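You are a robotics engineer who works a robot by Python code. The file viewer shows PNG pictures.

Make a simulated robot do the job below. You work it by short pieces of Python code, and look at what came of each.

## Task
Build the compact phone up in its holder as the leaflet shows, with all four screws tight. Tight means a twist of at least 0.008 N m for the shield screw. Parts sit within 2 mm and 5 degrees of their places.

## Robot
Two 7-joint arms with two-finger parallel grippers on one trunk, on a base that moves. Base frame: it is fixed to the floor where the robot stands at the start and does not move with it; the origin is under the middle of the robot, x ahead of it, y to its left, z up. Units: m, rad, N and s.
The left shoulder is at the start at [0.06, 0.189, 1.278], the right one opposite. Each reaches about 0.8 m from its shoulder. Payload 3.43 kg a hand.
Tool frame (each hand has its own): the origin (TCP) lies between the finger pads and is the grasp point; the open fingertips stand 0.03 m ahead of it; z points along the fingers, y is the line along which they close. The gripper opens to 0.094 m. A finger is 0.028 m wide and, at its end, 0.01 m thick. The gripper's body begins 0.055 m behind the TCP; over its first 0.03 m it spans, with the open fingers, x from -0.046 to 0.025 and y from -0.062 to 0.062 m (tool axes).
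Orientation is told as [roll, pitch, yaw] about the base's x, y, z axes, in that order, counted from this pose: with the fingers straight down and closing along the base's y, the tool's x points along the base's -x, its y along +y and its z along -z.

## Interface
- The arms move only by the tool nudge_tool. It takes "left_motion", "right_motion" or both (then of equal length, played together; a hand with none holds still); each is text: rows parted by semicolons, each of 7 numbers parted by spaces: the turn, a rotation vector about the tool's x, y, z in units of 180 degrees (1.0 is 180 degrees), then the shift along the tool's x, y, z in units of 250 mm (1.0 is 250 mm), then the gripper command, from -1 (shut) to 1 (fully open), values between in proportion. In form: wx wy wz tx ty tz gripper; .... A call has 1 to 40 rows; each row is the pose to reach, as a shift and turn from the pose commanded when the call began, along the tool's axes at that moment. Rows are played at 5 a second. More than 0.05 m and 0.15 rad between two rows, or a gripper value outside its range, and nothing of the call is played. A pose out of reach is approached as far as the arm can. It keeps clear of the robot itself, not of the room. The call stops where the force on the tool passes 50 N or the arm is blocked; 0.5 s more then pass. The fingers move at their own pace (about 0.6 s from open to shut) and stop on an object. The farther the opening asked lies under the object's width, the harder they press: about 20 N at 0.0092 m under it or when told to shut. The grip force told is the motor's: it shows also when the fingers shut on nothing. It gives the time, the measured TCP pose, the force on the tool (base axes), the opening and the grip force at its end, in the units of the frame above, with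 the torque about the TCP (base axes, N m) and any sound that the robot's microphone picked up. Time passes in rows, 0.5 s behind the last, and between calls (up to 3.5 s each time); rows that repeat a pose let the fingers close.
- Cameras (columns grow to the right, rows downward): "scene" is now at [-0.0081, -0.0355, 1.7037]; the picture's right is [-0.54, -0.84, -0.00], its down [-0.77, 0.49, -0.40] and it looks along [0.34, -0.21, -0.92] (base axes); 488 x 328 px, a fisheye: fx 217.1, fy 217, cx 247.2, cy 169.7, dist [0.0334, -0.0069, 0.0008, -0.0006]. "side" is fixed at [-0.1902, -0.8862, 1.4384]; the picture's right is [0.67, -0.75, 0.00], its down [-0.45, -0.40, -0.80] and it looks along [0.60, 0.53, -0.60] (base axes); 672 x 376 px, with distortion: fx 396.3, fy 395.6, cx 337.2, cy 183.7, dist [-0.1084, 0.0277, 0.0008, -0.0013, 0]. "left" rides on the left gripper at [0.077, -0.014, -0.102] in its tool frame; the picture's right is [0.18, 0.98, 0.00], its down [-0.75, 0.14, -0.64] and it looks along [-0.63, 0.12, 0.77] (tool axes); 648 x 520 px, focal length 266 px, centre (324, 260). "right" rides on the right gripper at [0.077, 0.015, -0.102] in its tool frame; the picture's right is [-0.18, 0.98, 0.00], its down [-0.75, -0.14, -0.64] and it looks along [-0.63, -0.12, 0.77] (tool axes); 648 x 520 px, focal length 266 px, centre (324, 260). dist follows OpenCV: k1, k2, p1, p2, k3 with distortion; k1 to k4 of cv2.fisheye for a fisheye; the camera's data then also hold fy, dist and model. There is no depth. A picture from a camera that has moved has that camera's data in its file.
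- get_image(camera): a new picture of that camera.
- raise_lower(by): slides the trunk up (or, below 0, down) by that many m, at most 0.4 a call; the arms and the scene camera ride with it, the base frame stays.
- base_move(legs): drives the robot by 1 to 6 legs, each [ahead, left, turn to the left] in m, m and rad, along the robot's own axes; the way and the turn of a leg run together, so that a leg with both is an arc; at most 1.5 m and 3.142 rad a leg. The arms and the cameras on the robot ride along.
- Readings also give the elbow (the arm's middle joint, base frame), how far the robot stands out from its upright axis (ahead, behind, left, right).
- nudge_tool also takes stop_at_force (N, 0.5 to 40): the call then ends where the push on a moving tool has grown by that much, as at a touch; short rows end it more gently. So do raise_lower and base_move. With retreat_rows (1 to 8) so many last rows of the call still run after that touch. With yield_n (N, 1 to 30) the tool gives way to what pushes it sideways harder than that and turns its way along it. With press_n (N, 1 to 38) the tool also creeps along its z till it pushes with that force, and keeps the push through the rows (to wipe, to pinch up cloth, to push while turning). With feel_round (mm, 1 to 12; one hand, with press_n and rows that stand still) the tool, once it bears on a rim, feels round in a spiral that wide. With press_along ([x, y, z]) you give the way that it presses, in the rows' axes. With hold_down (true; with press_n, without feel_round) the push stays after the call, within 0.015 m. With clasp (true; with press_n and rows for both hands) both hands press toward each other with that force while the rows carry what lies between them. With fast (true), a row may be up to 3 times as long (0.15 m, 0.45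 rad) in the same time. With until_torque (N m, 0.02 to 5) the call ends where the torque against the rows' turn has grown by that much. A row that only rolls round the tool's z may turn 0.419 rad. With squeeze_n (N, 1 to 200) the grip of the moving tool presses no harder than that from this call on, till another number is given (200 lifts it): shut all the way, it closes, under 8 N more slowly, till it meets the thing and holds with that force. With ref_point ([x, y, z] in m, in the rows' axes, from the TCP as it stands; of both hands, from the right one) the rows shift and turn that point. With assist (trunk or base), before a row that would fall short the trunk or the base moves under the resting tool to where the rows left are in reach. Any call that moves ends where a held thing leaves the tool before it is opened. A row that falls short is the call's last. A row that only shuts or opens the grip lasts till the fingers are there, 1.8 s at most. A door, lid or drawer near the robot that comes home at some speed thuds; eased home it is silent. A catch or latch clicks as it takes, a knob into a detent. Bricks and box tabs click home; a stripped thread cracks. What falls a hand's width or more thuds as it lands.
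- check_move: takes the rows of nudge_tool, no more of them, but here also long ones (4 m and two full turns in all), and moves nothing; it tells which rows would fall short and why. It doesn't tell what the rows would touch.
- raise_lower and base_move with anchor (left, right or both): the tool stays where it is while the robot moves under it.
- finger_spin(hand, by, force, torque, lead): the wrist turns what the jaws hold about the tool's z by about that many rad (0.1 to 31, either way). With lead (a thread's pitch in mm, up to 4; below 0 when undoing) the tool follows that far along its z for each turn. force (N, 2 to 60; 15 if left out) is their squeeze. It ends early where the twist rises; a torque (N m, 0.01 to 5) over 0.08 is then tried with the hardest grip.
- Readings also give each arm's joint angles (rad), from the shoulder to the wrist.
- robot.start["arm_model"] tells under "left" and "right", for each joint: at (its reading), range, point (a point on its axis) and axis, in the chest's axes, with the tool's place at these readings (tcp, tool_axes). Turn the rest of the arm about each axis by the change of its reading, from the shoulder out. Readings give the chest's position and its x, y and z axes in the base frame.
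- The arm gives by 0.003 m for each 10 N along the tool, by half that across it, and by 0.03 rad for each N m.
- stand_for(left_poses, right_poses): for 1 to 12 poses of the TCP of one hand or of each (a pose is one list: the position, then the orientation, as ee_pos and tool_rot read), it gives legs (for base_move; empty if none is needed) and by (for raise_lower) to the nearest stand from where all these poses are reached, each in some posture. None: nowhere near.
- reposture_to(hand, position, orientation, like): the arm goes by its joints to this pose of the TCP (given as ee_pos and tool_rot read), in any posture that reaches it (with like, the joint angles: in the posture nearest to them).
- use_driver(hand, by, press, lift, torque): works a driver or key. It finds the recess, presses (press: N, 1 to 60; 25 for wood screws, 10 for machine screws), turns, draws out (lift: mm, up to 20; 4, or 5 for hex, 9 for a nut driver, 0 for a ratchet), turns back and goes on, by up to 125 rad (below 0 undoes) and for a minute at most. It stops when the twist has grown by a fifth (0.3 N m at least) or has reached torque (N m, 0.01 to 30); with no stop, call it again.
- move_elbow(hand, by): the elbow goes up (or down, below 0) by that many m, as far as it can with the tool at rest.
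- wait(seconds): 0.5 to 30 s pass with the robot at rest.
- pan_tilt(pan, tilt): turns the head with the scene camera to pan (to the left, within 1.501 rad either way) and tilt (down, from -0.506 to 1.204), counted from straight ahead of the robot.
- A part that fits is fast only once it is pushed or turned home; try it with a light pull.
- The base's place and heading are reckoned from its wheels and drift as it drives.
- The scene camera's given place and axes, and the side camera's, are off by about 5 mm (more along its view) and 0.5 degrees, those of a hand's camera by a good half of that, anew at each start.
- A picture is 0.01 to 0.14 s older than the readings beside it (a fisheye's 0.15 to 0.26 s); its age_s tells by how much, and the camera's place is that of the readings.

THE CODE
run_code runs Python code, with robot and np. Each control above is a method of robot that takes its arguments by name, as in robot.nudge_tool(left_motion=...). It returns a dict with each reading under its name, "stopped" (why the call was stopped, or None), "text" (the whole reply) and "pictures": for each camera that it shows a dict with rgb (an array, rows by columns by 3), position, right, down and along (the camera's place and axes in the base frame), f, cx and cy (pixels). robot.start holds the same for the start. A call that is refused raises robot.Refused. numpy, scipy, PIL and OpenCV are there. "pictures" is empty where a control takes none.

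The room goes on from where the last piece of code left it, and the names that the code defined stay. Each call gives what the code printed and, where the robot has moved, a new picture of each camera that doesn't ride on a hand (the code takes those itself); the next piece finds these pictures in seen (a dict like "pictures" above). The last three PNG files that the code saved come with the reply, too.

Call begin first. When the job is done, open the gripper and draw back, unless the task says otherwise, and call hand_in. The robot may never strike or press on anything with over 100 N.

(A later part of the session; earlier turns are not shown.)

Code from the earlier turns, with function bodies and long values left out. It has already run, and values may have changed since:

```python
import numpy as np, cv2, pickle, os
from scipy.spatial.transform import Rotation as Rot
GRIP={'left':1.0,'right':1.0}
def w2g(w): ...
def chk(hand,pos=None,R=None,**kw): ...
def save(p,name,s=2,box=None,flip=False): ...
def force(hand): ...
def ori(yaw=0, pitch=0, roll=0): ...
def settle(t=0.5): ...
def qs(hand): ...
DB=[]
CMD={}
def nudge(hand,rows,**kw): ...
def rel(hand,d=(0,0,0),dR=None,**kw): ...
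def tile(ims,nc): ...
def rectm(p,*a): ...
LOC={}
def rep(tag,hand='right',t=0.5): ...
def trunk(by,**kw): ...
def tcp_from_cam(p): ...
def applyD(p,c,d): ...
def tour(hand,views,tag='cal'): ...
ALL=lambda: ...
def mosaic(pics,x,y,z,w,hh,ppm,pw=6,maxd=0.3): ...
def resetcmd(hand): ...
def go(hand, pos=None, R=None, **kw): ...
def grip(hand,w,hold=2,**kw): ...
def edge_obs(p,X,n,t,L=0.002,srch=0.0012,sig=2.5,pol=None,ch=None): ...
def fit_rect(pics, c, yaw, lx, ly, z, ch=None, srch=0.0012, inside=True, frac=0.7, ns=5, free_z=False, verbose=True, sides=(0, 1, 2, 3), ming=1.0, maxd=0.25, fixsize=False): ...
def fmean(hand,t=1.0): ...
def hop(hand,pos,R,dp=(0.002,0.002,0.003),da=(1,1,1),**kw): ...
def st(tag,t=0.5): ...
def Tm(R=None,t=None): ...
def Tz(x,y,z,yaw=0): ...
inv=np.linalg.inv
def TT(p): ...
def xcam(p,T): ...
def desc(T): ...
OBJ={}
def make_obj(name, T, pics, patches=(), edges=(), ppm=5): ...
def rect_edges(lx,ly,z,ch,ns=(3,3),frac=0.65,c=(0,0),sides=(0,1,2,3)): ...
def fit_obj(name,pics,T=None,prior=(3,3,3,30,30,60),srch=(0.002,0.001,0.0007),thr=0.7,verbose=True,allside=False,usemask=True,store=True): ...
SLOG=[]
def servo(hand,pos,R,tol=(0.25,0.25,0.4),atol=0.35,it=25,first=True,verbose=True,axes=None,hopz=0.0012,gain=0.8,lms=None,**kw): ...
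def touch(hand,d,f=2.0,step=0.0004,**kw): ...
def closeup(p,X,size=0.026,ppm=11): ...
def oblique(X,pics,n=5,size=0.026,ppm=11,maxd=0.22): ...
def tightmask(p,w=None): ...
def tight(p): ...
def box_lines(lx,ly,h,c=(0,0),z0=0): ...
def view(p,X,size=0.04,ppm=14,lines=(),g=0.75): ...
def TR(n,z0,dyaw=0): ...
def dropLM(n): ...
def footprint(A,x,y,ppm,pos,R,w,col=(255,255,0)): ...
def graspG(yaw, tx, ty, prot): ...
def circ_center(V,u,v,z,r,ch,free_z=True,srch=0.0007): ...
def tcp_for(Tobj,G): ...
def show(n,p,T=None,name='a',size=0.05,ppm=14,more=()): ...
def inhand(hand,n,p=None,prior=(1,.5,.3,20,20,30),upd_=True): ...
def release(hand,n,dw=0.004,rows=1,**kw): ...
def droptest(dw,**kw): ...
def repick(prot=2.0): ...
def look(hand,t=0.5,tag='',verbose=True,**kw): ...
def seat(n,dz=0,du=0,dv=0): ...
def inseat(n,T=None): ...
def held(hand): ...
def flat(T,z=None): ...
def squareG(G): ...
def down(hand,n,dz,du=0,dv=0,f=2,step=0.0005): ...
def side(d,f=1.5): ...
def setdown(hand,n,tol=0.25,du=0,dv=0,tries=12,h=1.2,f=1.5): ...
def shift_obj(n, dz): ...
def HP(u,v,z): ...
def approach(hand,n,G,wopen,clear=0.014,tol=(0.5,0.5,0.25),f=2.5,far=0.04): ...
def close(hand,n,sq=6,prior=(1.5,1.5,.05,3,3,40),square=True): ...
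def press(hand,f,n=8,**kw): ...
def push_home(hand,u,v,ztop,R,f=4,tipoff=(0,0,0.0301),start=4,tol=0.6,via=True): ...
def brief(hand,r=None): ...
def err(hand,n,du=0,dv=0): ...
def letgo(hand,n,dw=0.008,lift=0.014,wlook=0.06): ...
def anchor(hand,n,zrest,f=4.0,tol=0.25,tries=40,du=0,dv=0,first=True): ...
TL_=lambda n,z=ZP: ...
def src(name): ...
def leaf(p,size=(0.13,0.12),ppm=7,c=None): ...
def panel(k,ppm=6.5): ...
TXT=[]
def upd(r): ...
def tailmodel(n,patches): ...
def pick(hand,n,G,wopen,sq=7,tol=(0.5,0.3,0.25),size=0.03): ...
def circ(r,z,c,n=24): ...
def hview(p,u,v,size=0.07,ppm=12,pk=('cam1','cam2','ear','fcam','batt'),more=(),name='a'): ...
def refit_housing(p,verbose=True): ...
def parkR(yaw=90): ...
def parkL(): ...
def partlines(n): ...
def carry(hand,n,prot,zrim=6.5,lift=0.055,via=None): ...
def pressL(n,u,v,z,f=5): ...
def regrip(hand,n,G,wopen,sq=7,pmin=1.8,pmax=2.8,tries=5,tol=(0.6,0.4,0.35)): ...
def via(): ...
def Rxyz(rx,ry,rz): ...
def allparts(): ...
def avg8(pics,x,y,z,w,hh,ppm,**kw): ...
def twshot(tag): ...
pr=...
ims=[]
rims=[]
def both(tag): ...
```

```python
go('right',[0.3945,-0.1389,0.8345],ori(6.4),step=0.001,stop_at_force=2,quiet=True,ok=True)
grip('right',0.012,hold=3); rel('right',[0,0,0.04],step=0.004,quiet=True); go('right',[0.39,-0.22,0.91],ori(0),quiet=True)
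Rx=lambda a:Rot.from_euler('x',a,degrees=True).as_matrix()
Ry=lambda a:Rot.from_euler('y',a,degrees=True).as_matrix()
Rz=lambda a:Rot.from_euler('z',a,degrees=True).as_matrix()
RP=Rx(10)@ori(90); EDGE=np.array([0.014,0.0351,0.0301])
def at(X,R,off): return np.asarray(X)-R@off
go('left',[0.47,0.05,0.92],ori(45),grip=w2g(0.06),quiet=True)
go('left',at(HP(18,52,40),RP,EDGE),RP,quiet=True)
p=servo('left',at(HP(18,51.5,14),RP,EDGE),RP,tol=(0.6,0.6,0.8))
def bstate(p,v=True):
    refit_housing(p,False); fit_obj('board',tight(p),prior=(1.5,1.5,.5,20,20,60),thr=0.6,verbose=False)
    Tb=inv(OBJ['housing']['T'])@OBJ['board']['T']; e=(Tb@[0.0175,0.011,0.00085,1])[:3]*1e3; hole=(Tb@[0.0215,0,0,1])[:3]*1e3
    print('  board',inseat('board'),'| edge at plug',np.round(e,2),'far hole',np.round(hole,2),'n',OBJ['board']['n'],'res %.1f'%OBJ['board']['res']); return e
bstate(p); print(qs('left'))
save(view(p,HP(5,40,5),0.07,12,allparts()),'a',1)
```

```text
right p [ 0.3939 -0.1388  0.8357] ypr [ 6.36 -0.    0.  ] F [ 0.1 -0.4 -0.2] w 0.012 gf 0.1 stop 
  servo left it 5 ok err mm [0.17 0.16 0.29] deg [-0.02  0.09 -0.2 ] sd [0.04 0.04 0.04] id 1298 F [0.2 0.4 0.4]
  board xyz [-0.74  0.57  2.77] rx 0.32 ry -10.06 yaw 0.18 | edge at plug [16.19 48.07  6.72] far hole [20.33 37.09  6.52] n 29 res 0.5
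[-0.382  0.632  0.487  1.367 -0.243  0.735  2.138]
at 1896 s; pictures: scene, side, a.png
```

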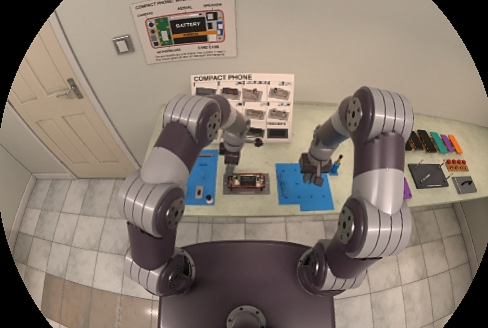

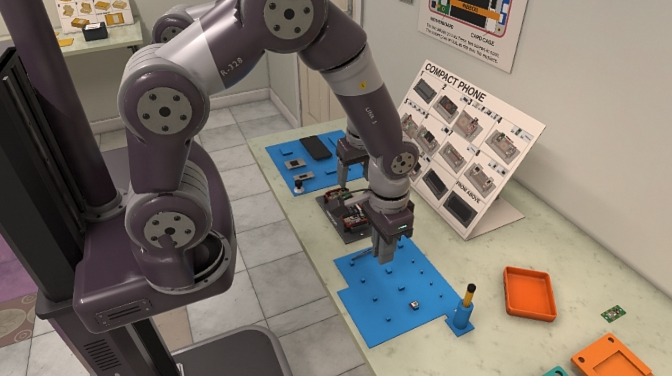

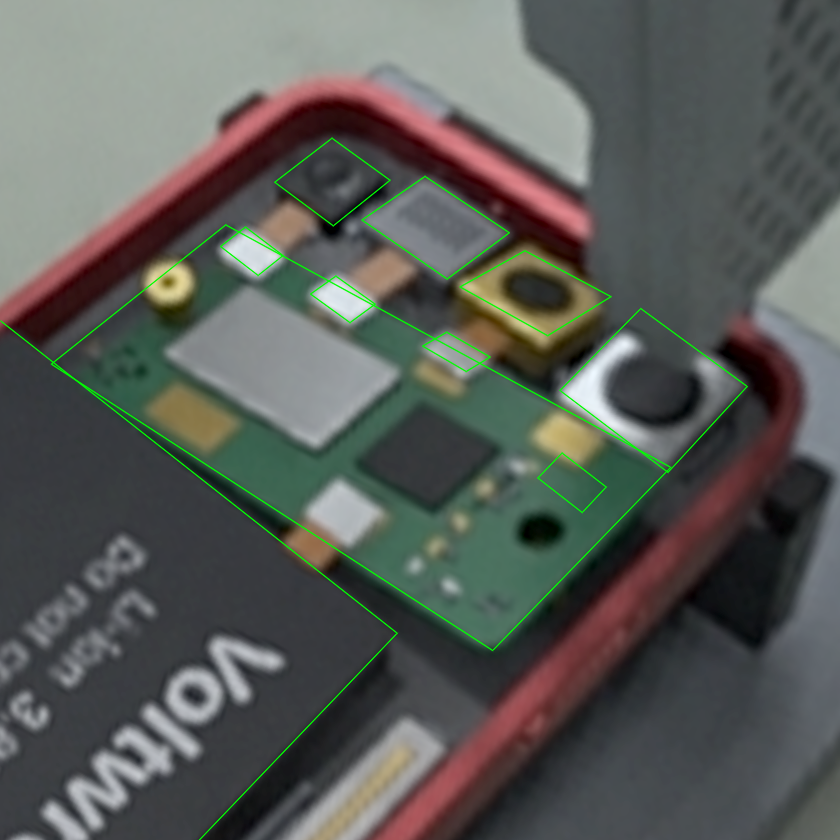

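```python
OBJ['board']['T']=seat('board',3.4,-0.35,0.28)@Rxyz(0.4,-10.4,0)
def bstate(p,zp=0.05):
    refit_housing(p,False); fit_obj('board',tight(p),prior=(1.5,1.5,zp,15,15,60),thr=0.6,verbose=False)
    Tb=inv(OBJ['housing']['T'])@OBJ['board']['T']; e=(Tb@[0.0175,0.011,0.00085,1])[:3]*1e3; hole=(Tb@[0.0215,0,0,1])[:3]*1e3
    tip=(inv(OBJ['housing']['T'])@TT(p)@np.r_[EDGE,1])[:3]*1e3
    print('  board',inseat('board'),'| edge',np.round(e,2),'hole',np.round(hole,2),'n',OBJ['board']['n'],'res %.1f'%OBJ['board']['res'],'tip',np.round(tip,1)); return e
bstate(p)
go('left',at(HP(18,51.5,6.2),RP,EDGE),RP,step=0.001,stop_at_force=2,quiet=True)
p=servo('left',at(HP(18,50.5,5.5),RP,EDGE),RP,tol=(0.6,0.6,0.4),first=False); bstate(p)
go('left',at(HP(18,47.0,5.8),RP,EDGE),RP,step=0.0007,stop_at_force=3,quiet=True,ok=True)
p=look('left',verbose=False); e=bstate(p); print(fmean('left',0.5))
save(view(p,HP(5,40,5),0.07,12,allparts()),'a',1)
```

```text
board xyz [-0.43  0.28  3.37] rx 0.38 ry -10.42 yaw -0.02 | edge [16.52 47.72  7.45] hole [20.62 36.72  7.26] n 29 res 0.6 tip [18.  51.6 14.3]
  localize: too few 2
  servo left it 9 ok err mm [ 0.16 -0.27 -0.11] deg [ 0.04 -0.12  0.08] sd [0.04 0.04 0.04] id 1308 F [ 0.7 -0.2 -0.6]
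  board xyz [-0.38  0.28  3.38] rx 0.44 ry -10.63 yaw -0.22 | edge [16.59 47.65  7.52] hole [20.65 36.64  7.34] n 29 res 0.9 tip [18.2 50.2  5.3]
  board xyz [-0.52  0.42  3.3 ] rx -0.26 ry -11.15 yaw -0.18 | edge [16.43 47.82  7.47] hole [20.47 36.8   7.46] n 26 res 0.9 tip [19.2 48.2  5.2]
[-0.3324 -0.1885 -0.16  ]
at 1907 s; pictures: scene, side, a.png
```

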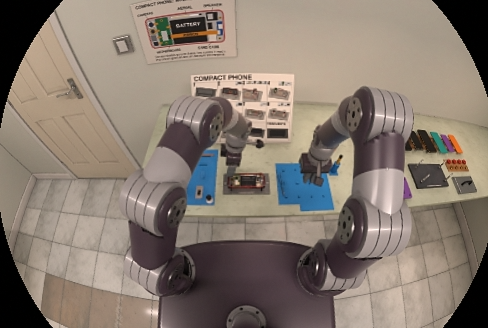

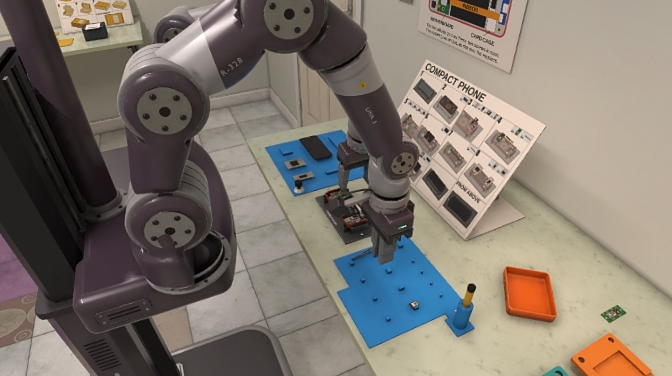

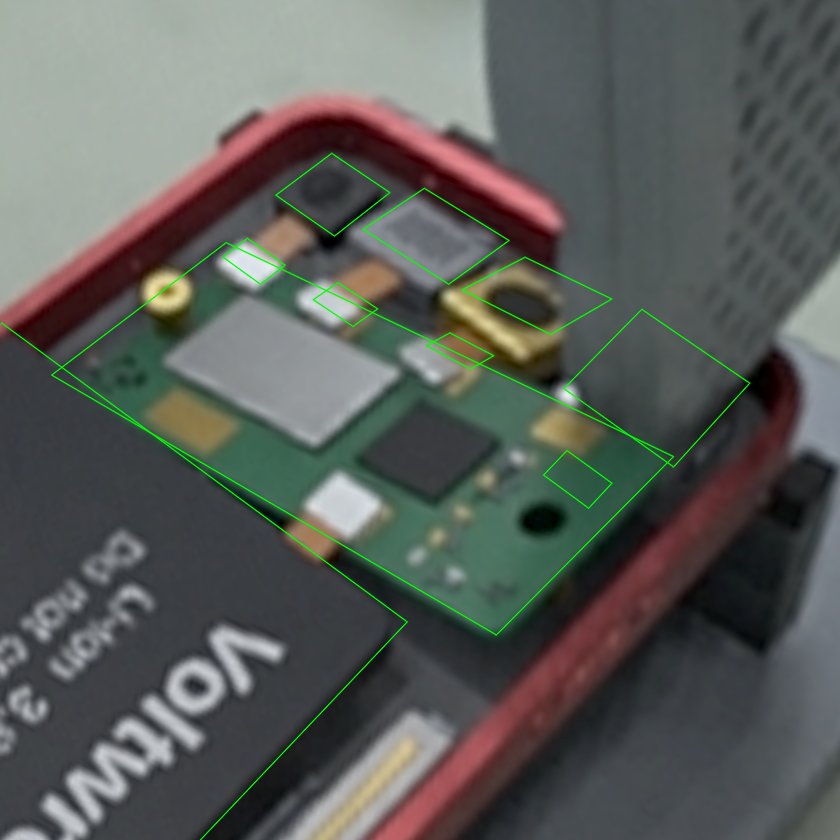

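```python
print(np.round(SLOG[-10:],2))
ks=[k for k in sorted(LOC) if k>=1298]
for k in ks:
    q=LOC[k]; print(k,np.round((inv(OBJ['housing']['T'])@TT(q)@np.r_[EDGE,1])[:3]*1e3,1),'read',np.round((inv(OBJ['housing']['T'])@Tm(q['tcp'][1],q['tcp'][0])@np.r_[EDGE,1])[:3]*1e3,1),np.round(q['sd']*1e3,2))
save(tile([view(LOC[k],HP(8,52,5),0.036,10) for k in ks[:12]],4),'a',1)
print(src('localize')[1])
```

```text
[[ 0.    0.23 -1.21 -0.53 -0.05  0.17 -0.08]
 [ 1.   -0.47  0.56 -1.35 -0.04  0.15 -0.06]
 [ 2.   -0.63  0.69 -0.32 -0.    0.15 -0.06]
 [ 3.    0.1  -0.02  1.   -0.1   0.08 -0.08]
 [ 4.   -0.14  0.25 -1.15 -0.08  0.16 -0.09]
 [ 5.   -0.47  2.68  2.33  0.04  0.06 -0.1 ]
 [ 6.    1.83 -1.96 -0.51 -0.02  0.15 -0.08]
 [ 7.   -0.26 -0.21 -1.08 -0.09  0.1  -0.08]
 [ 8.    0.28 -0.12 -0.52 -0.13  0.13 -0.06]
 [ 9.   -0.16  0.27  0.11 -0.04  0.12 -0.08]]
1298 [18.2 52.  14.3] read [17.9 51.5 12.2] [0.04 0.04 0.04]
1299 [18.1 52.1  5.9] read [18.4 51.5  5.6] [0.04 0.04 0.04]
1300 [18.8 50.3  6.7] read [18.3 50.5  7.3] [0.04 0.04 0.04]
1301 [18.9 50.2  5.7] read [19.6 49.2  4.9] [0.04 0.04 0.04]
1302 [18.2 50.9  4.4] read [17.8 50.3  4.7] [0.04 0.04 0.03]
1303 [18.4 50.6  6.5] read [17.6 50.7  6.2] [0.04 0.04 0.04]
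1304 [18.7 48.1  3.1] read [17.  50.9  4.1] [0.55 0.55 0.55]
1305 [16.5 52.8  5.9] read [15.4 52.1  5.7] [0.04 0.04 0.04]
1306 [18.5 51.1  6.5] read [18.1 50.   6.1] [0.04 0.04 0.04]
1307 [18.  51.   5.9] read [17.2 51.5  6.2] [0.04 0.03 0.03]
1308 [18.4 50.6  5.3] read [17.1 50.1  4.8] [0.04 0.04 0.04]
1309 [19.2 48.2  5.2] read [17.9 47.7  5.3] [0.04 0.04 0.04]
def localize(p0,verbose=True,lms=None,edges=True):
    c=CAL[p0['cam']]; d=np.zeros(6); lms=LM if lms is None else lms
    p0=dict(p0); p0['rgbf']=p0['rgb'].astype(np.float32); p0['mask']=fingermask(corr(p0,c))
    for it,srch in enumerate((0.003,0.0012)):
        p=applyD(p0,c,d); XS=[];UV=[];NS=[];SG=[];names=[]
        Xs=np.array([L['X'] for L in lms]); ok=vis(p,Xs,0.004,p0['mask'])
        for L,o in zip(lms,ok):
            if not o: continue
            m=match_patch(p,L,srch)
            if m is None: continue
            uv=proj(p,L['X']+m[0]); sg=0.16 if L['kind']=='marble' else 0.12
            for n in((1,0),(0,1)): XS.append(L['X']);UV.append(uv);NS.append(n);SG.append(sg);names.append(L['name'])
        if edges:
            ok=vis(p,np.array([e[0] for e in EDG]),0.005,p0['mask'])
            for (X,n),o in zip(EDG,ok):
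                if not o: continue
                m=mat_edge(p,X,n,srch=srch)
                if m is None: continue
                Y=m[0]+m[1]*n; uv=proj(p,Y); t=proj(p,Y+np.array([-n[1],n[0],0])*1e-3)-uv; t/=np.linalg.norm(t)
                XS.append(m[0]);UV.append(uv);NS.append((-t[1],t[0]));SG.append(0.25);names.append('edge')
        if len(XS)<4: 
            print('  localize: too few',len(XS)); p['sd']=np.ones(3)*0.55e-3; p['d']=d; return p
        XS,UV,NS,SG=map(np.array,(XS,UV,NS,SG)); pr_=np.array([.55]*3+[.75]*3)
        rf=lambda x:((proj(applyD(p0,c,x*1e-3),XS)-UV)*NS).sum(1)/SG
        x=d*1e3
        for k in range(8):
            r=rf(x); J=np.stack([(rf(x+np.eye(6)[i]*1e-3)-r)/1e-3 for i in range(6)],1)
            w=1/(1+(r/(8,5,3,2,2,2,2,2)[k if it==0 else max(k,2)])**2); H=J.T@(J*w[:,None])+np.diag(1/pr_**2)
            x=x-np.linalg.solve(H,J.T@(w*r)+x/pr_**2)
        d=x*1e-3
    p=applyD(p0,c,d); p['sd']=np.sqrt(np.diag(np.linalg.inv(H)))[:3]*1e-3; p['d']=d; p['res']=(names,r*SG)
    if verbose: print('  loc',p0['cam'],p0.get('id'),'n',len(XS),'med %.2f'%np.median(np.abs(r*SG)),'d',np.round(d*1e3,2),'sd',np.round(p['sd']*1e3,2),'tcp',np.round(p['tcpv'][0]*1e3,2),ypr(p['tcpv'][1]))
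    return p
at 1907 s; pictures: a.png
```

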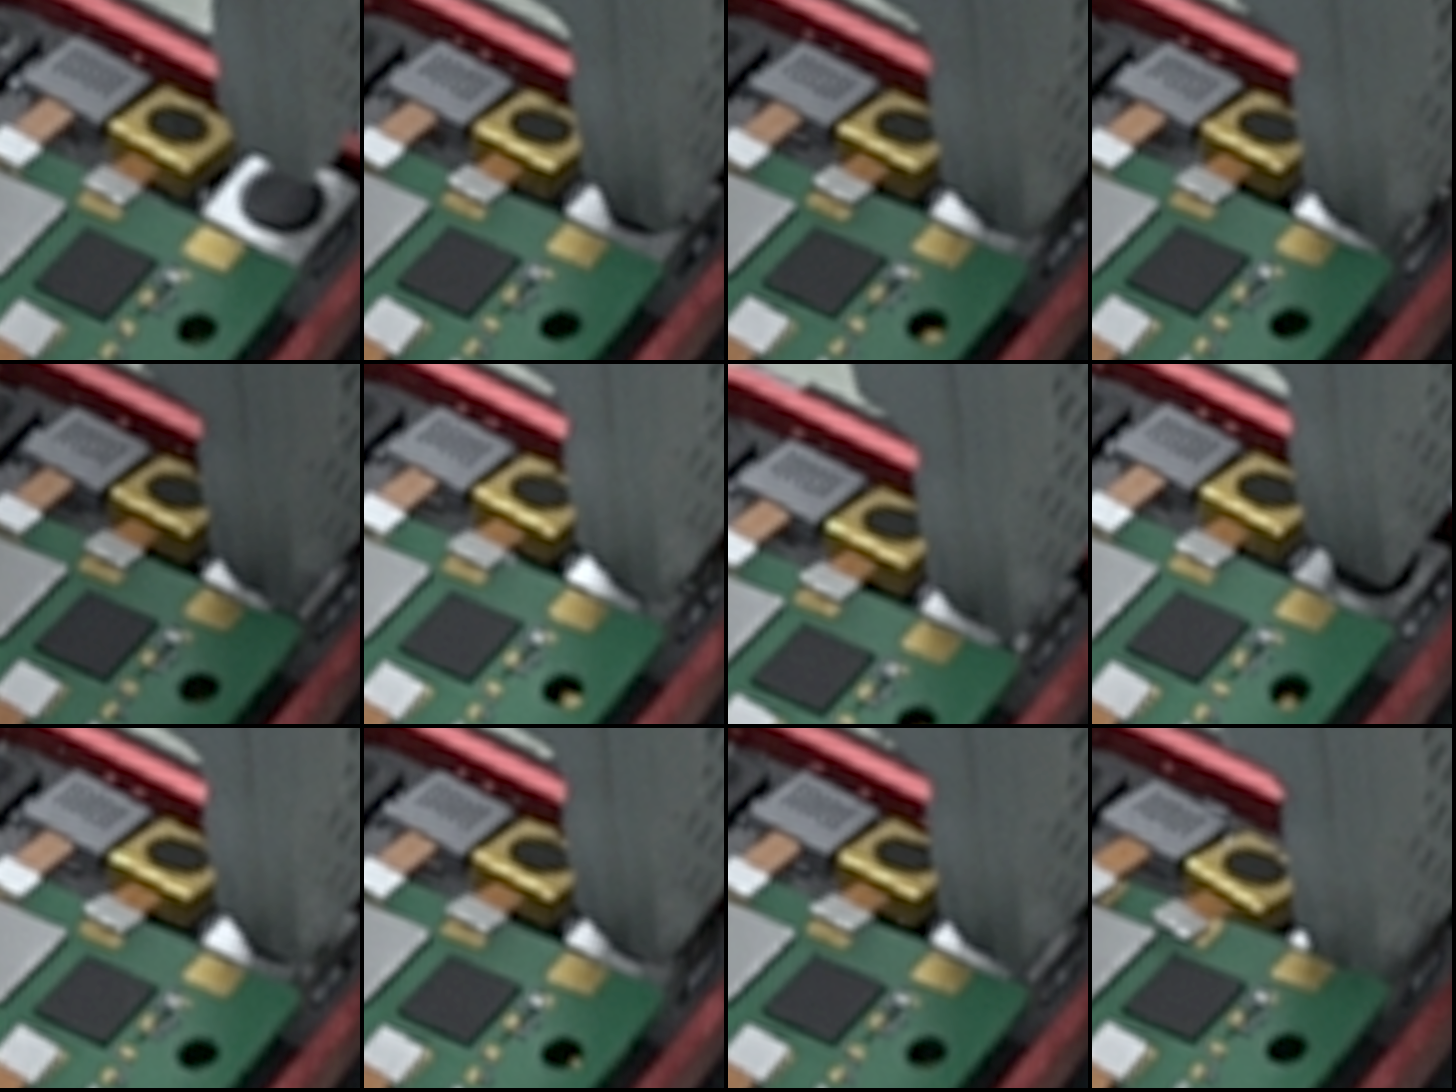

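```python
s=src('localize')[1].replace("def localize(p0,verbose=True,lms=None,edges=True):","def localize_(p0,verbose=True,lms=None,edges=True,srs=(0.003,0.0012)):").replace("enumerate((0.003,0.0012))","enumerate(srs)").replace("print('  localize: too few',len(XS)); ","")
s+='''
def localize(p0,verbose=True,lms=None,edges=True):
    p=localize_(p0,verbose,lms,edges)
    if p['sd'].max()>0.2e-3:
        p=localize_(p0,verbose,lms,edges,(0.007,0.003,0.0012))
        if p['sd'].max()>0.3e-3: print('  localize: weak fix',np.round(p['sd']*1e3,2))
    return p
'''
open('lib20.py','w').write(s); exec(s)
q=localize(DB[1304]); print(np.round((inv(OBJ['housing']['T'])@TT(q)@np.r_[EDGE,1])[:3]*1e3,1))
ims=[]
for v in (46.6,45.6):
    go('left',at(HP(18.3,v,5.7),RP,EDGE),RP,step=0.0005,stop_at_force=3,quiet=True,ok=True)
    p=look('left',verbose=False); e=bstate(p,0.3); print(np.round(fmean('left',0.5),1)); ims.append(view(p,HP(5,42,5),0.06,12))
save(tile(ims,2),'a',1)
```

```text
loc left 1304 n 95 med 0.16 d [-0.81  3.    1.56  1.13 -0.74 -0.75] sd [0.04 0.04 0.03] tcp [471.52  58.37 862.6 ] [90.07 10.02 -0.1 ]
[17.9 51.2  4.7]
  board xyz [ 0.88 -0.63  3.47] rx -0.82 ry -8.32 yaw -0.61 | edge [18.11 46.65  6.69] hole [22.06 35.59  6.58] n 26 res 0.7 tip [18.6 47.1  5.4]
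[0.1 0.3 0.1]
  board xyz [ 1.28 -0.64  3.29] rx -1.53 ry -8.40 yaw 0.16 | edge [18.38 46.88  6.39] hole [22.45 35.87  6.43] n 26 res 0.6 tip [18.  45.8  6.4]
[ 0.4 -0.2  0.2]
at 1914 s; pictures: scene, side, a.png
```

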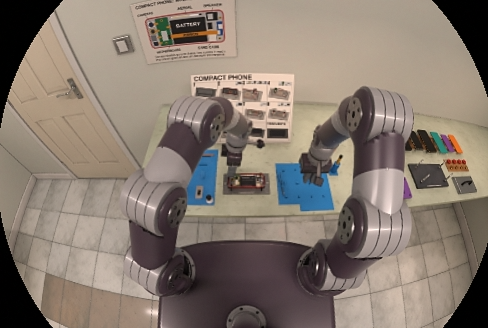

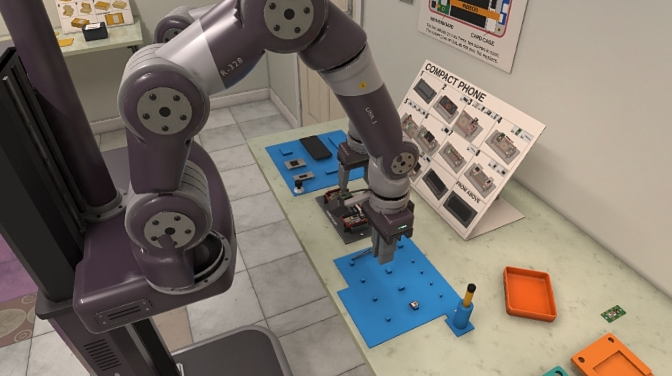

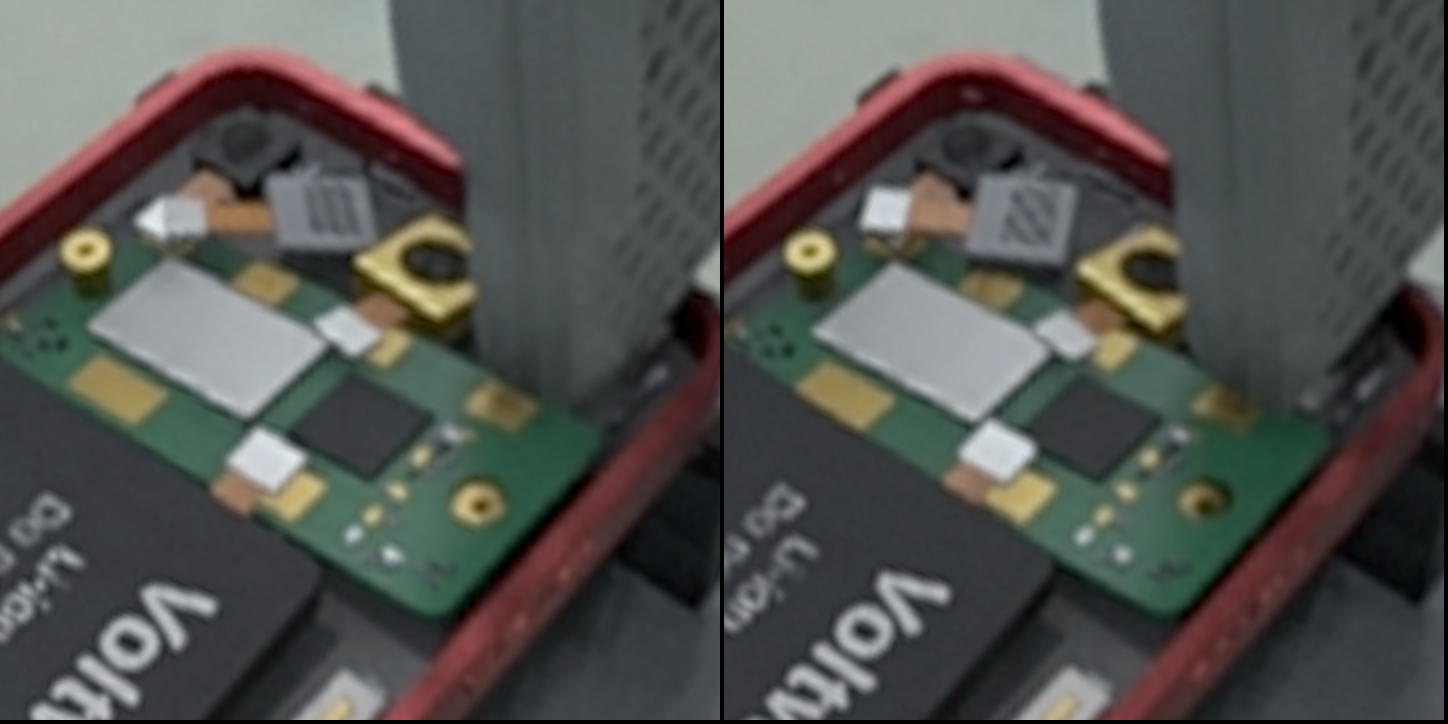

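```python
rel('left',[0,0.002,0.016],step=0.004,quiet=True)
Q=[look('left',0.5 if k==0 else 0,verbose=False) for k in range(3)]
grip('left',0.09,hold=0)
Q+=tour('left',[(0.425,0.04,0.876,70,0,0),(0.43,0.04,0.876,0,0,0),(0.465,0.04,0.876,0,0,0)])
save(tile([view(q,HP(0,44,2),0.066,10) for q in Q],3),'c',1)
for t,x in TXT[-40:]:
    h=[l for l in x.split('\n') if 'heard' in l]
    if h: print(t,h)
```

```text
left p [0.4721 0.0543 0.8805] ypr [89.95 10.2   0.52] F [0.8 0.4 0. ] w 0.0898 gf 0.1 stop 
  loc left 1315 n 122 med 0.12 d [0.34 0.28 0.74 0.17 0.03 0.32] sd [0.04 0.04 0.03] tcp [427.01  40.81 877.32] [69.99 -0.27 -0.24]
  loc left 1316 n 114 med 0.07 d [ 0.12  0.44 -1.17 -1.5  -0.88 -0.23] sd [0.03 0.03 0.02] tcp [428.08  40.49 875.05] [-0.13 -0.25 -0.02]
  loc left 1317 n 98 med 0.15 d [-0.16  1.18  0.18 -0.83 -1.26  1.95] sd [0.04 0.05 0.03] tcp [463.55  40.08 875.43] [-0.11  0.17  0.  ]
at 1923 s; pictures: scene, side, c.png
```

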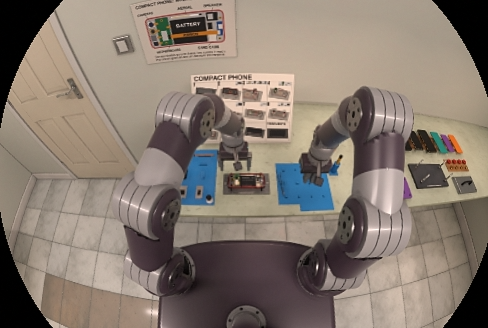

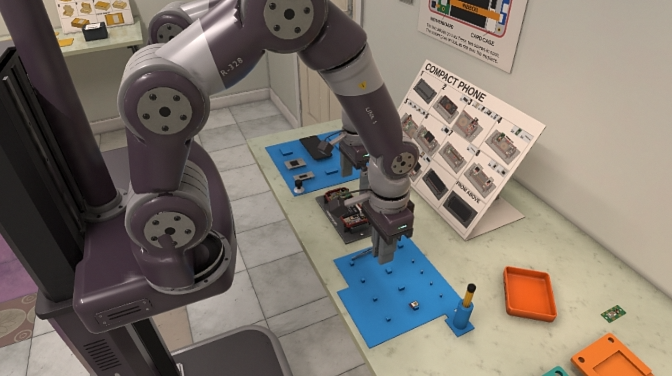

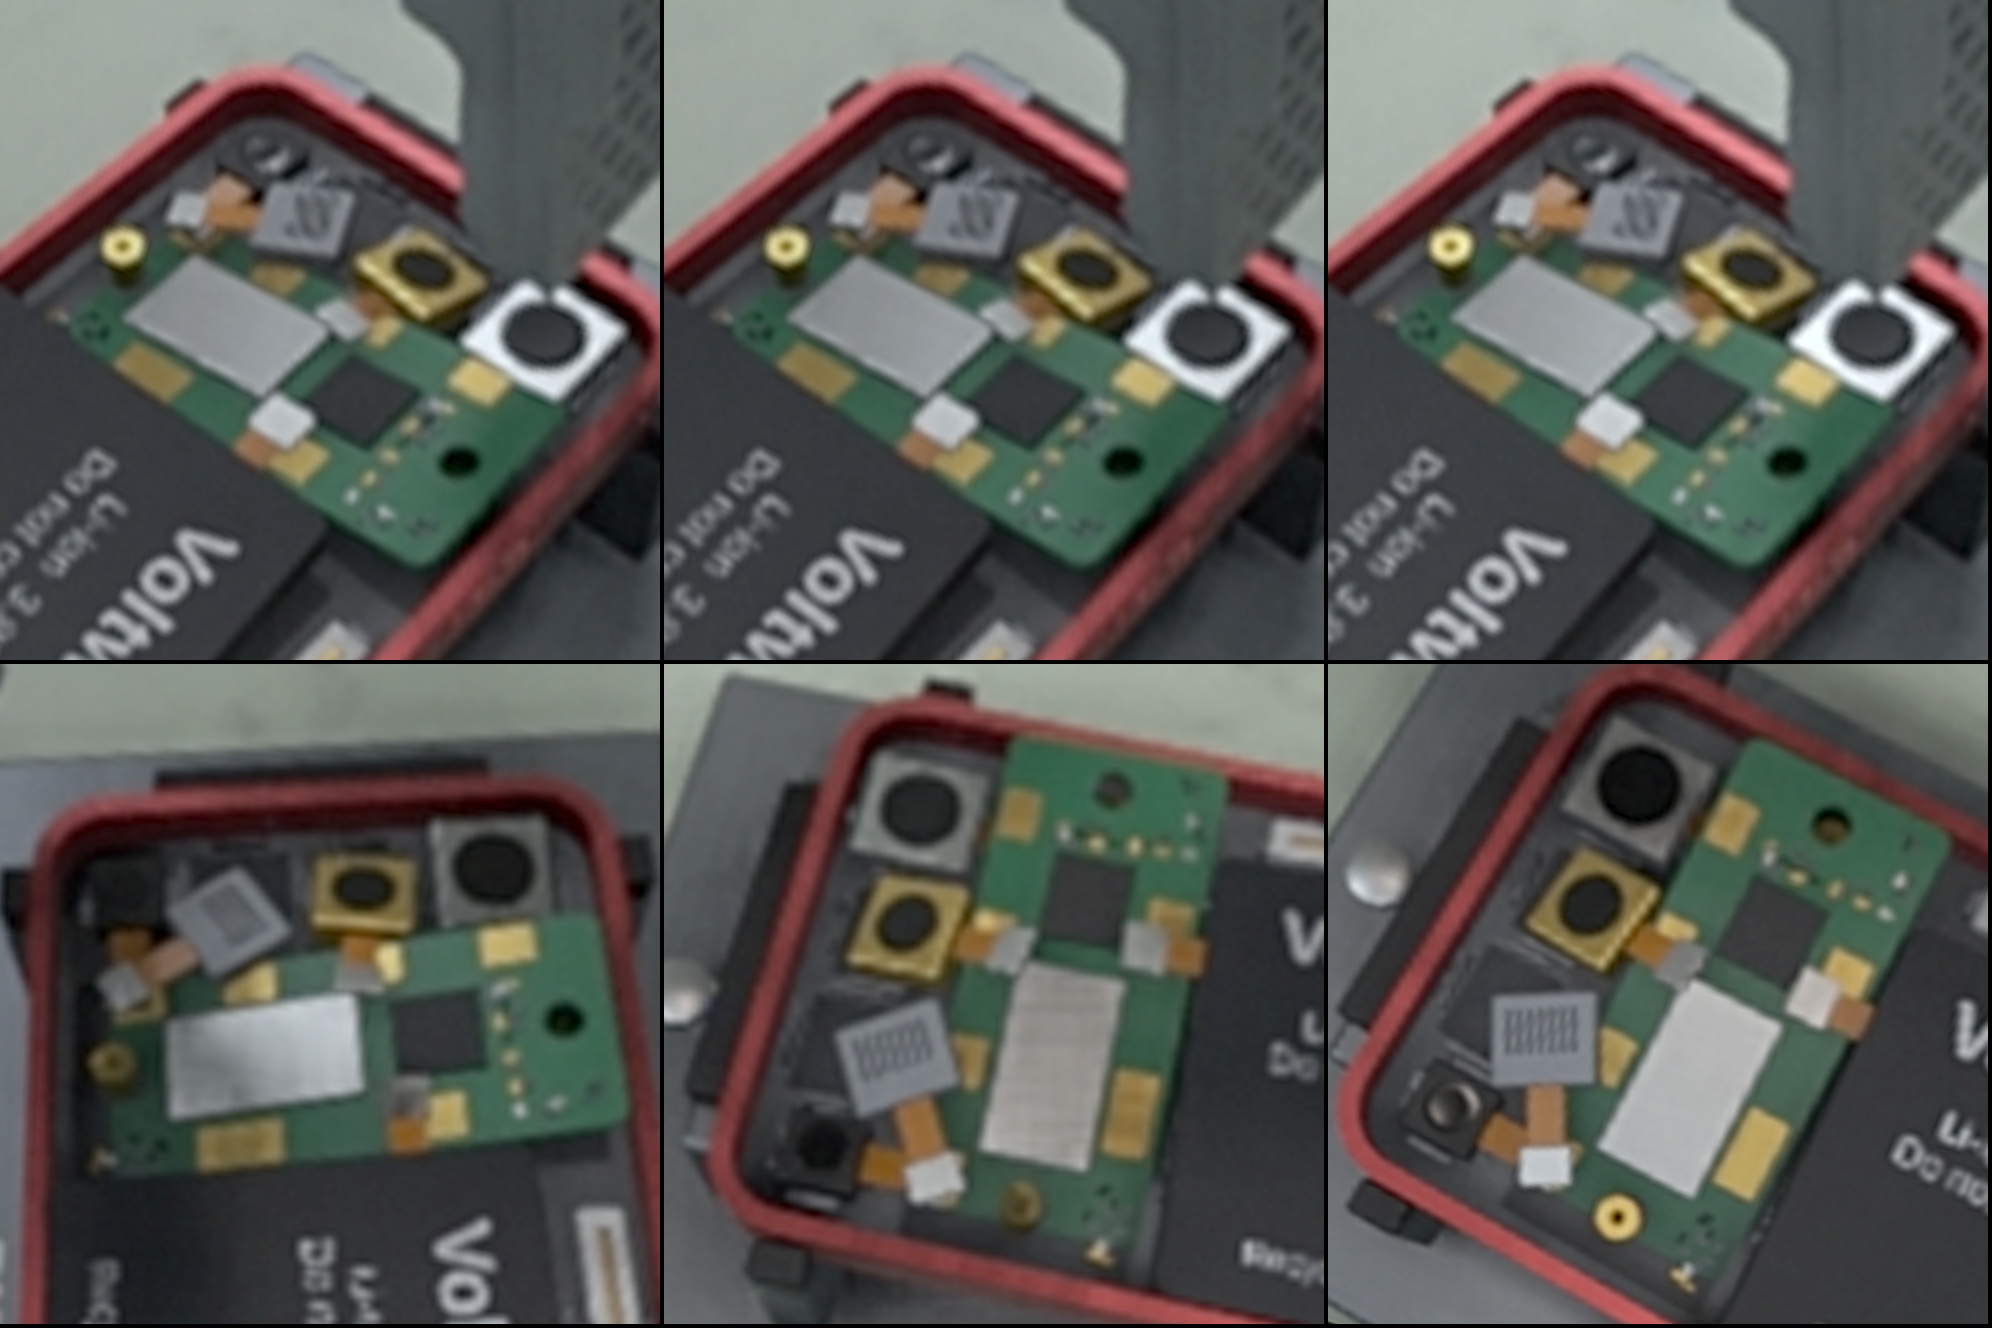

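```python
for q in Q: refit_housing(q)
QT=[tight(q) for q in Q]
T0_=seat('board',3.6,1.0,0.2)@Rxyz(0.4,-11,0)
fit_obj('board',QT,T0_,prior=(2,2,2,80,80,60),srch=(0.002,0.0015,0.001,0.0007),thr=0.6); print('board',inseat('board')); Tall=OBJ['board']['T']
for q in QT:
    T=fit_obj('board',q,Tall,prior=(.3,.5,1,30,30,30),thr=0.6,verbose=False,store=False); Tb=inv(OBJ['housing']['T'])@T
    print(inseat('board',T),'far hole',np.round((Tb@[0.0215,0,0,1])[:3]*1e3,2),'near hole',np.round((Tb@[-0.0215,0,0,1])[:3]*1e3,2),'res %.1f'%OBJ['board']['res'])
fit_obj('batt',QT,seat('batt',3,0,2.5)@Rxyz(5,0,0),prior=(2,2,2,50,50,50),srch=(0.003,0.0015,0.001)); print('batt',inseat('batt'))
RP2=Rx(-25)@ori(90); EDGE2=np.array([-0.014,0.0351,0.0301])
print(chk('left',at(HP(19,45,12),RP2,EDGE2),RP2)[:400])
```

```text
housing xyz [418.46  -1.21 825.8 ] rx 0.00 ry 0.00 yaw 0.03 n 8
  housing xyz [418.46  -1.25 825.8 ] rx 0.00 ry 0.00 yaw 0.03 n 8
  housing xyz [418.44  -1.23 825.8 ] rx 0.00 ry 0.00 yaw 0.01 n 8
  housing xyz [418.5   -1.24 825.8 ] rx 0.00 ry 0.00 yaw 0.03 n 11
  housing xyz [418.5   -1.37 825.8 ] rx 0.00 ry 0.00 yaw 0.04 n 15
  housing xyz [418.52  -1.36 825.8 ] rx 0.00 ry 0.00 yaw -0.00 n 17
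  obj board xyz [419.09  35.13 829.45] rx -0.79 ry -11.28 yaw 0.92 | n 188 pat 18 res 0.6 sd [0.01 0.01 0.03 3.22 1.47 0.82]
board xyz [0.68 0.04 3.65] rx -0.79 ry -11.28 yaw 0.92
xyz [0.59 0.17 3.45] rx -0.86 ry -11.18 yaw 0.99 far hole [21.58 36.99  7.62] near hole [-20.6   36.26  -0.72] res 0.5
xyz [0.6  0.14 3.47] rx -0.82 ry -11.19 yaw 0.99 far hole [21.59 36.95  7.65] near hole [-20.59  36.22  -0.7 ] res 0.4
xyz [0.58 0.17 3.45] rx -0.86 ry -11.18 yaw 1.00 far hole [21.57 36.99  7.62] near hole [-20.61  36.26  -0.72] res 0.5
xyz [0.72 0.01 3.67] rx -0.74 ry -11.68 yaw 0.66 far hole [21.67 36.7   8.02] near hole [-20.44  36.22  -0.69] res 0.6
xyz [0.65 0.04 3.67] rx -0.02 ry -11.03 yaw 0.95 far hole [21.65 36.84  7.78] near hole [-20.55  36.14  -0.45] res 0.5
xyz [0.63 0.05 3.79] rx -0.05 ry -10.46 yaw 0.98 far hole [21.67 36.86  7.69] near hole [-20.61  36.14  -0.12] res 0.7
  obj batt xyz [414.38  -6.4  828.73] rx 4.63 ry -0.02 yaw 2.39 | n 126 pat 47 res 0.9 sd [0.01 0.01 0.03 1.72 1.56 0.53]
batt xyz [-0.56  1.48  2.93] rx 4.63 ry -0.02 yaw 2.39
every row is in reach
at 1923 s; pictures: scene, side
```

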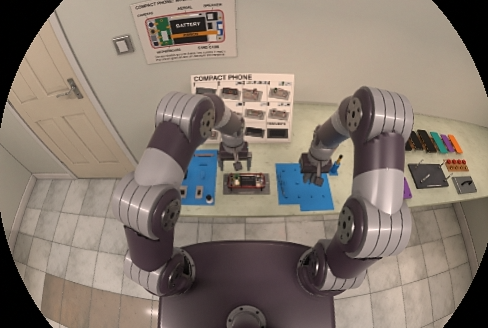

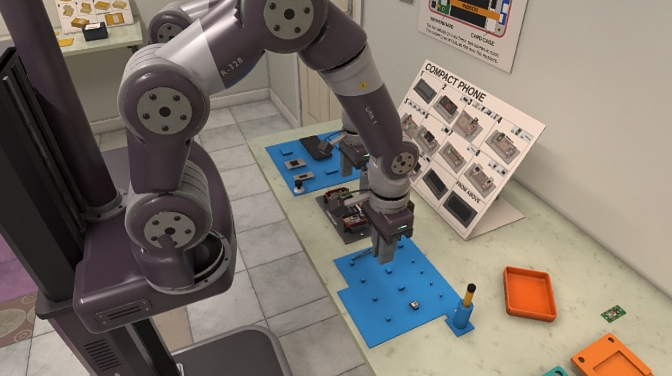

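```python
go('left',[0.47,0.05,0.90],ori(45),grip=w2g(0.06),quiet=True)
go('left',at(HP(17.5,45,22),RP2,EDGE2),RP2,quiet=True)
p=servo('left',at(HP(17.5,45,11.5),RP2,EDGE2),RP2,tol=(0.5,0.5,0.9),hopz=0)
def bstate(p,zp=0.5,off=EDGE2):
    refit_housing(p,False); fit_obj('board',tight(p),prior=(1,1,zp,40,40,40),thr=0.6,verbose=False,srch=(0.003,0.0015,0.001,0.0007))
    Tb=inv(OBJ['housing']['T'])@OBJ['board']['T']; hf=(Tb@[0.0215,0,0,1])[:3]*1e3; hn=(Tb@[-0.0215,0,0,1])[:3]*1e3
    tip=(inv(OBJ['housing']['T'])@TT(p)@np.r_[off,1])[:3]*1e3
    print('  board',inseat('board'),'| far',np.round(hf,2),'near',np.round(hn,2),'n',OBJ['board']['n'],'res %.1f'%OBJ['board']['res'],'tip',np.round(tip,1)); return hf
bstate(p); ims=[view(p,HP(0,42,3),0.066,10)]
r=go('left',at(HP(17.1,44.6,5.6),RP2,EDGE2),RP2,step=0.0005,stop_at_force=3,quiet=True,ok=True)
p=look('left',0,verbose=False); bstate(p,1.5); print(np.round(force('left'),1)); ims.append(view(p,HP(0,42,3),0.066,10))
save(tile(ims,2),'c',1)
```

```text
servo left it 8 ok err mm [ 0.23 -0.23  0.06] deg [-0.07  0.25  0.02] sd [0.05 0.04 0.04] id 1326 F [ 0.2 -0.2 -0.6]
  board xyz [ 1.03 -0.22  3.7 ] rx -1.14 ry -10.26 yaw 0.51 | far [22.09 36.42  7.53] near [-20.22  36.05  -0.13] n 7 res 0.4 tip [17.6 44.7 11.7]
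  board xyz [ 1.7  -0.21  3.4 ] rx -2.13 ry -7.58 yaw 0.55 | far [22.91 36.45  6.23] near [-19.71  36.04   0.56] n 7 res 0.3 tip [17.2 44.9  6.3]
[ 0.  -0.3 -0.4]
at 1935 s; pictures: scene, side, c.png
```

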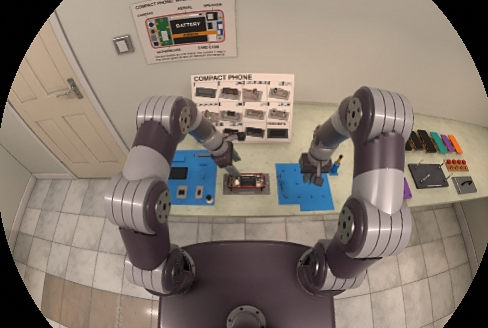

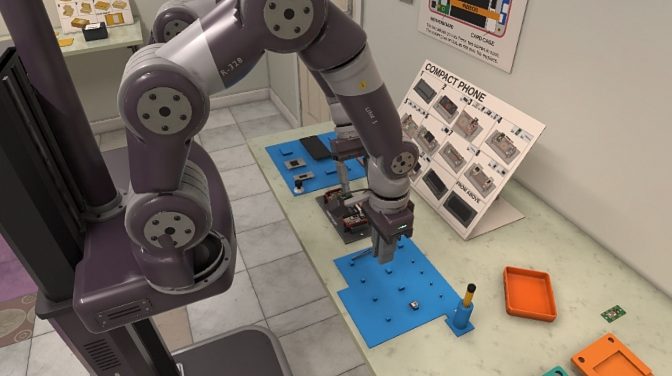

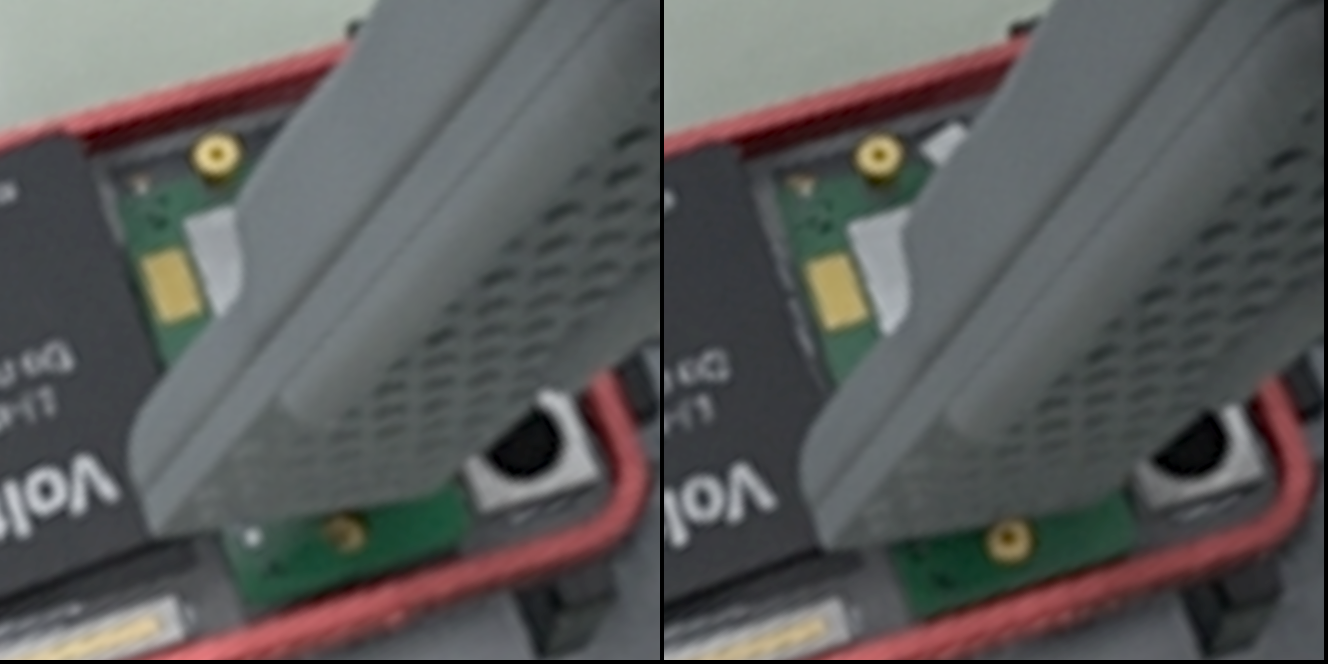

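```python
r=go('left',at(HP(16.9,44.8,2.6),RP2,EDGE2),RP2,step=0.0004,stop_at_force=3,quiet=True,ok=True)
F=fmean('left',0.5); p=look('left',0,verbose=False); bstate(p,2); print(np.round(F,1)); ims=[view(p,HP(0,42,3),0.066,10),view(p,HP(21,36,4),0.022,30)]
save(tile(ims,2),'c',1)
```

```text
left p [0.4695 0.045  0.865 ] ypr [ 89.9  -24.98  -0.06] F [0.3 0.3 0.9] w 0.06 gf 0.3 stop stopped in row 7 (left hand): the force on the tool changed 
  board xyz [ 1.86 -0.1   3.14] rx -2.65 ry -7.01 yaw 1.22 | far [23.09 36.81  5.77] near [-19.58  35.9    0.52] n 7 res 0.2 tip [15.9 45.3  5.9]
[-0.3  0.1  0.8]
at 1937 s; pictures: scene, side, c.png
```

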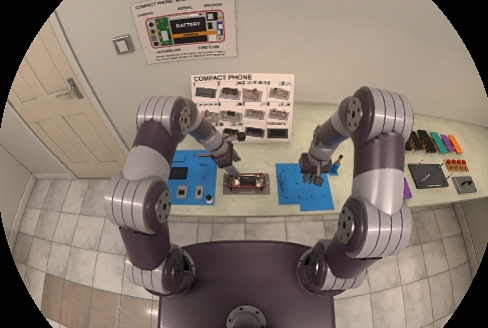

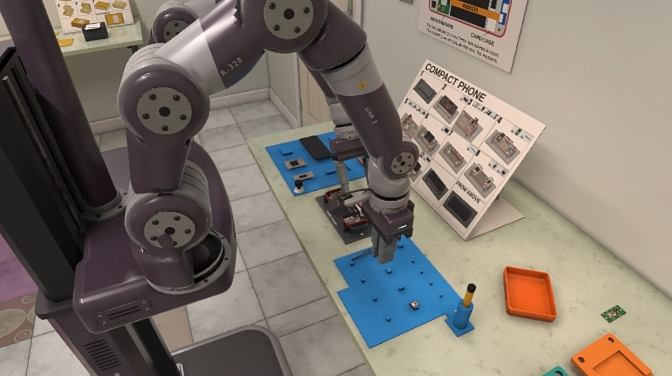

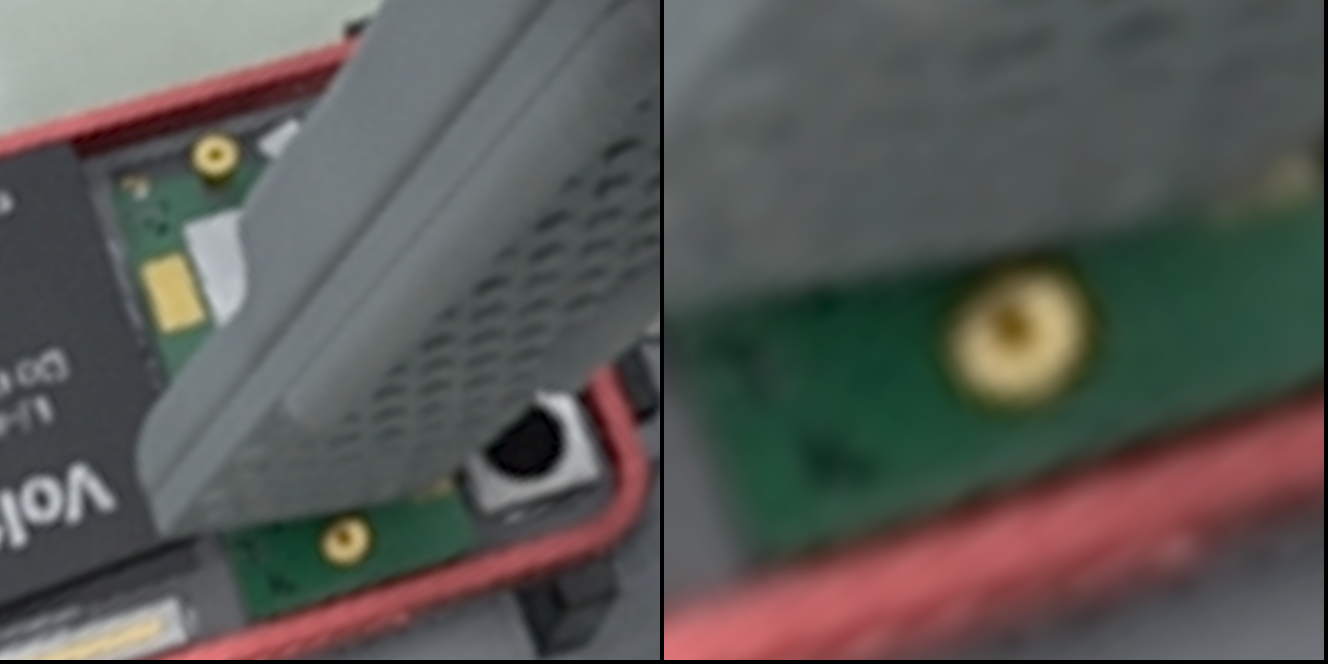

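```python
def pressmove(hand,d,f,n=8,along=(0,0,-1),**kw):
    p0,R0=CMD[hand]; t=R0.T@np.asarray(d,float)
    rows=[np.r_[0,0,0,t*(i/n)/0.25,GRIP[hand]] for i in range(1,n+1)]
    return nudge(hand,rows,press_n=f,press_along=[float(x) for x in R0.T@np.asarray(along,float)],**kw)
r=pressmove('left',[-0.0012,-0.0002,0],3,n=10); brief('left')
F=fmean('left',0.5); p=look('left',0,verbose=False); bstate(p,2); print(np.round(F,1)); ims=[view(p,HP(0,42,3),0.066,10),view(p,HP(21,36,4),0.022,30)]
save(tile(ims,2),'c',1)
```

```text
left p [0.4696 0.043  0.8652] ypr [ 90.01 -25.04   0.06] F [1.1 0.  1.9] w 0.0593 gf 0.0 stop 
  board xyz [1.31 0.05 2.41] rx -1.75 ry -7.26 yaw 1.42 | far [22.53 37.03  5.13] near [-20.11  35.98  -0.31] n 8 res 0.5 tip [15.1 45.2  5.6]
[0.9 0.2 2.6]
at 1940 s; pictures: scene, side, c.png
```

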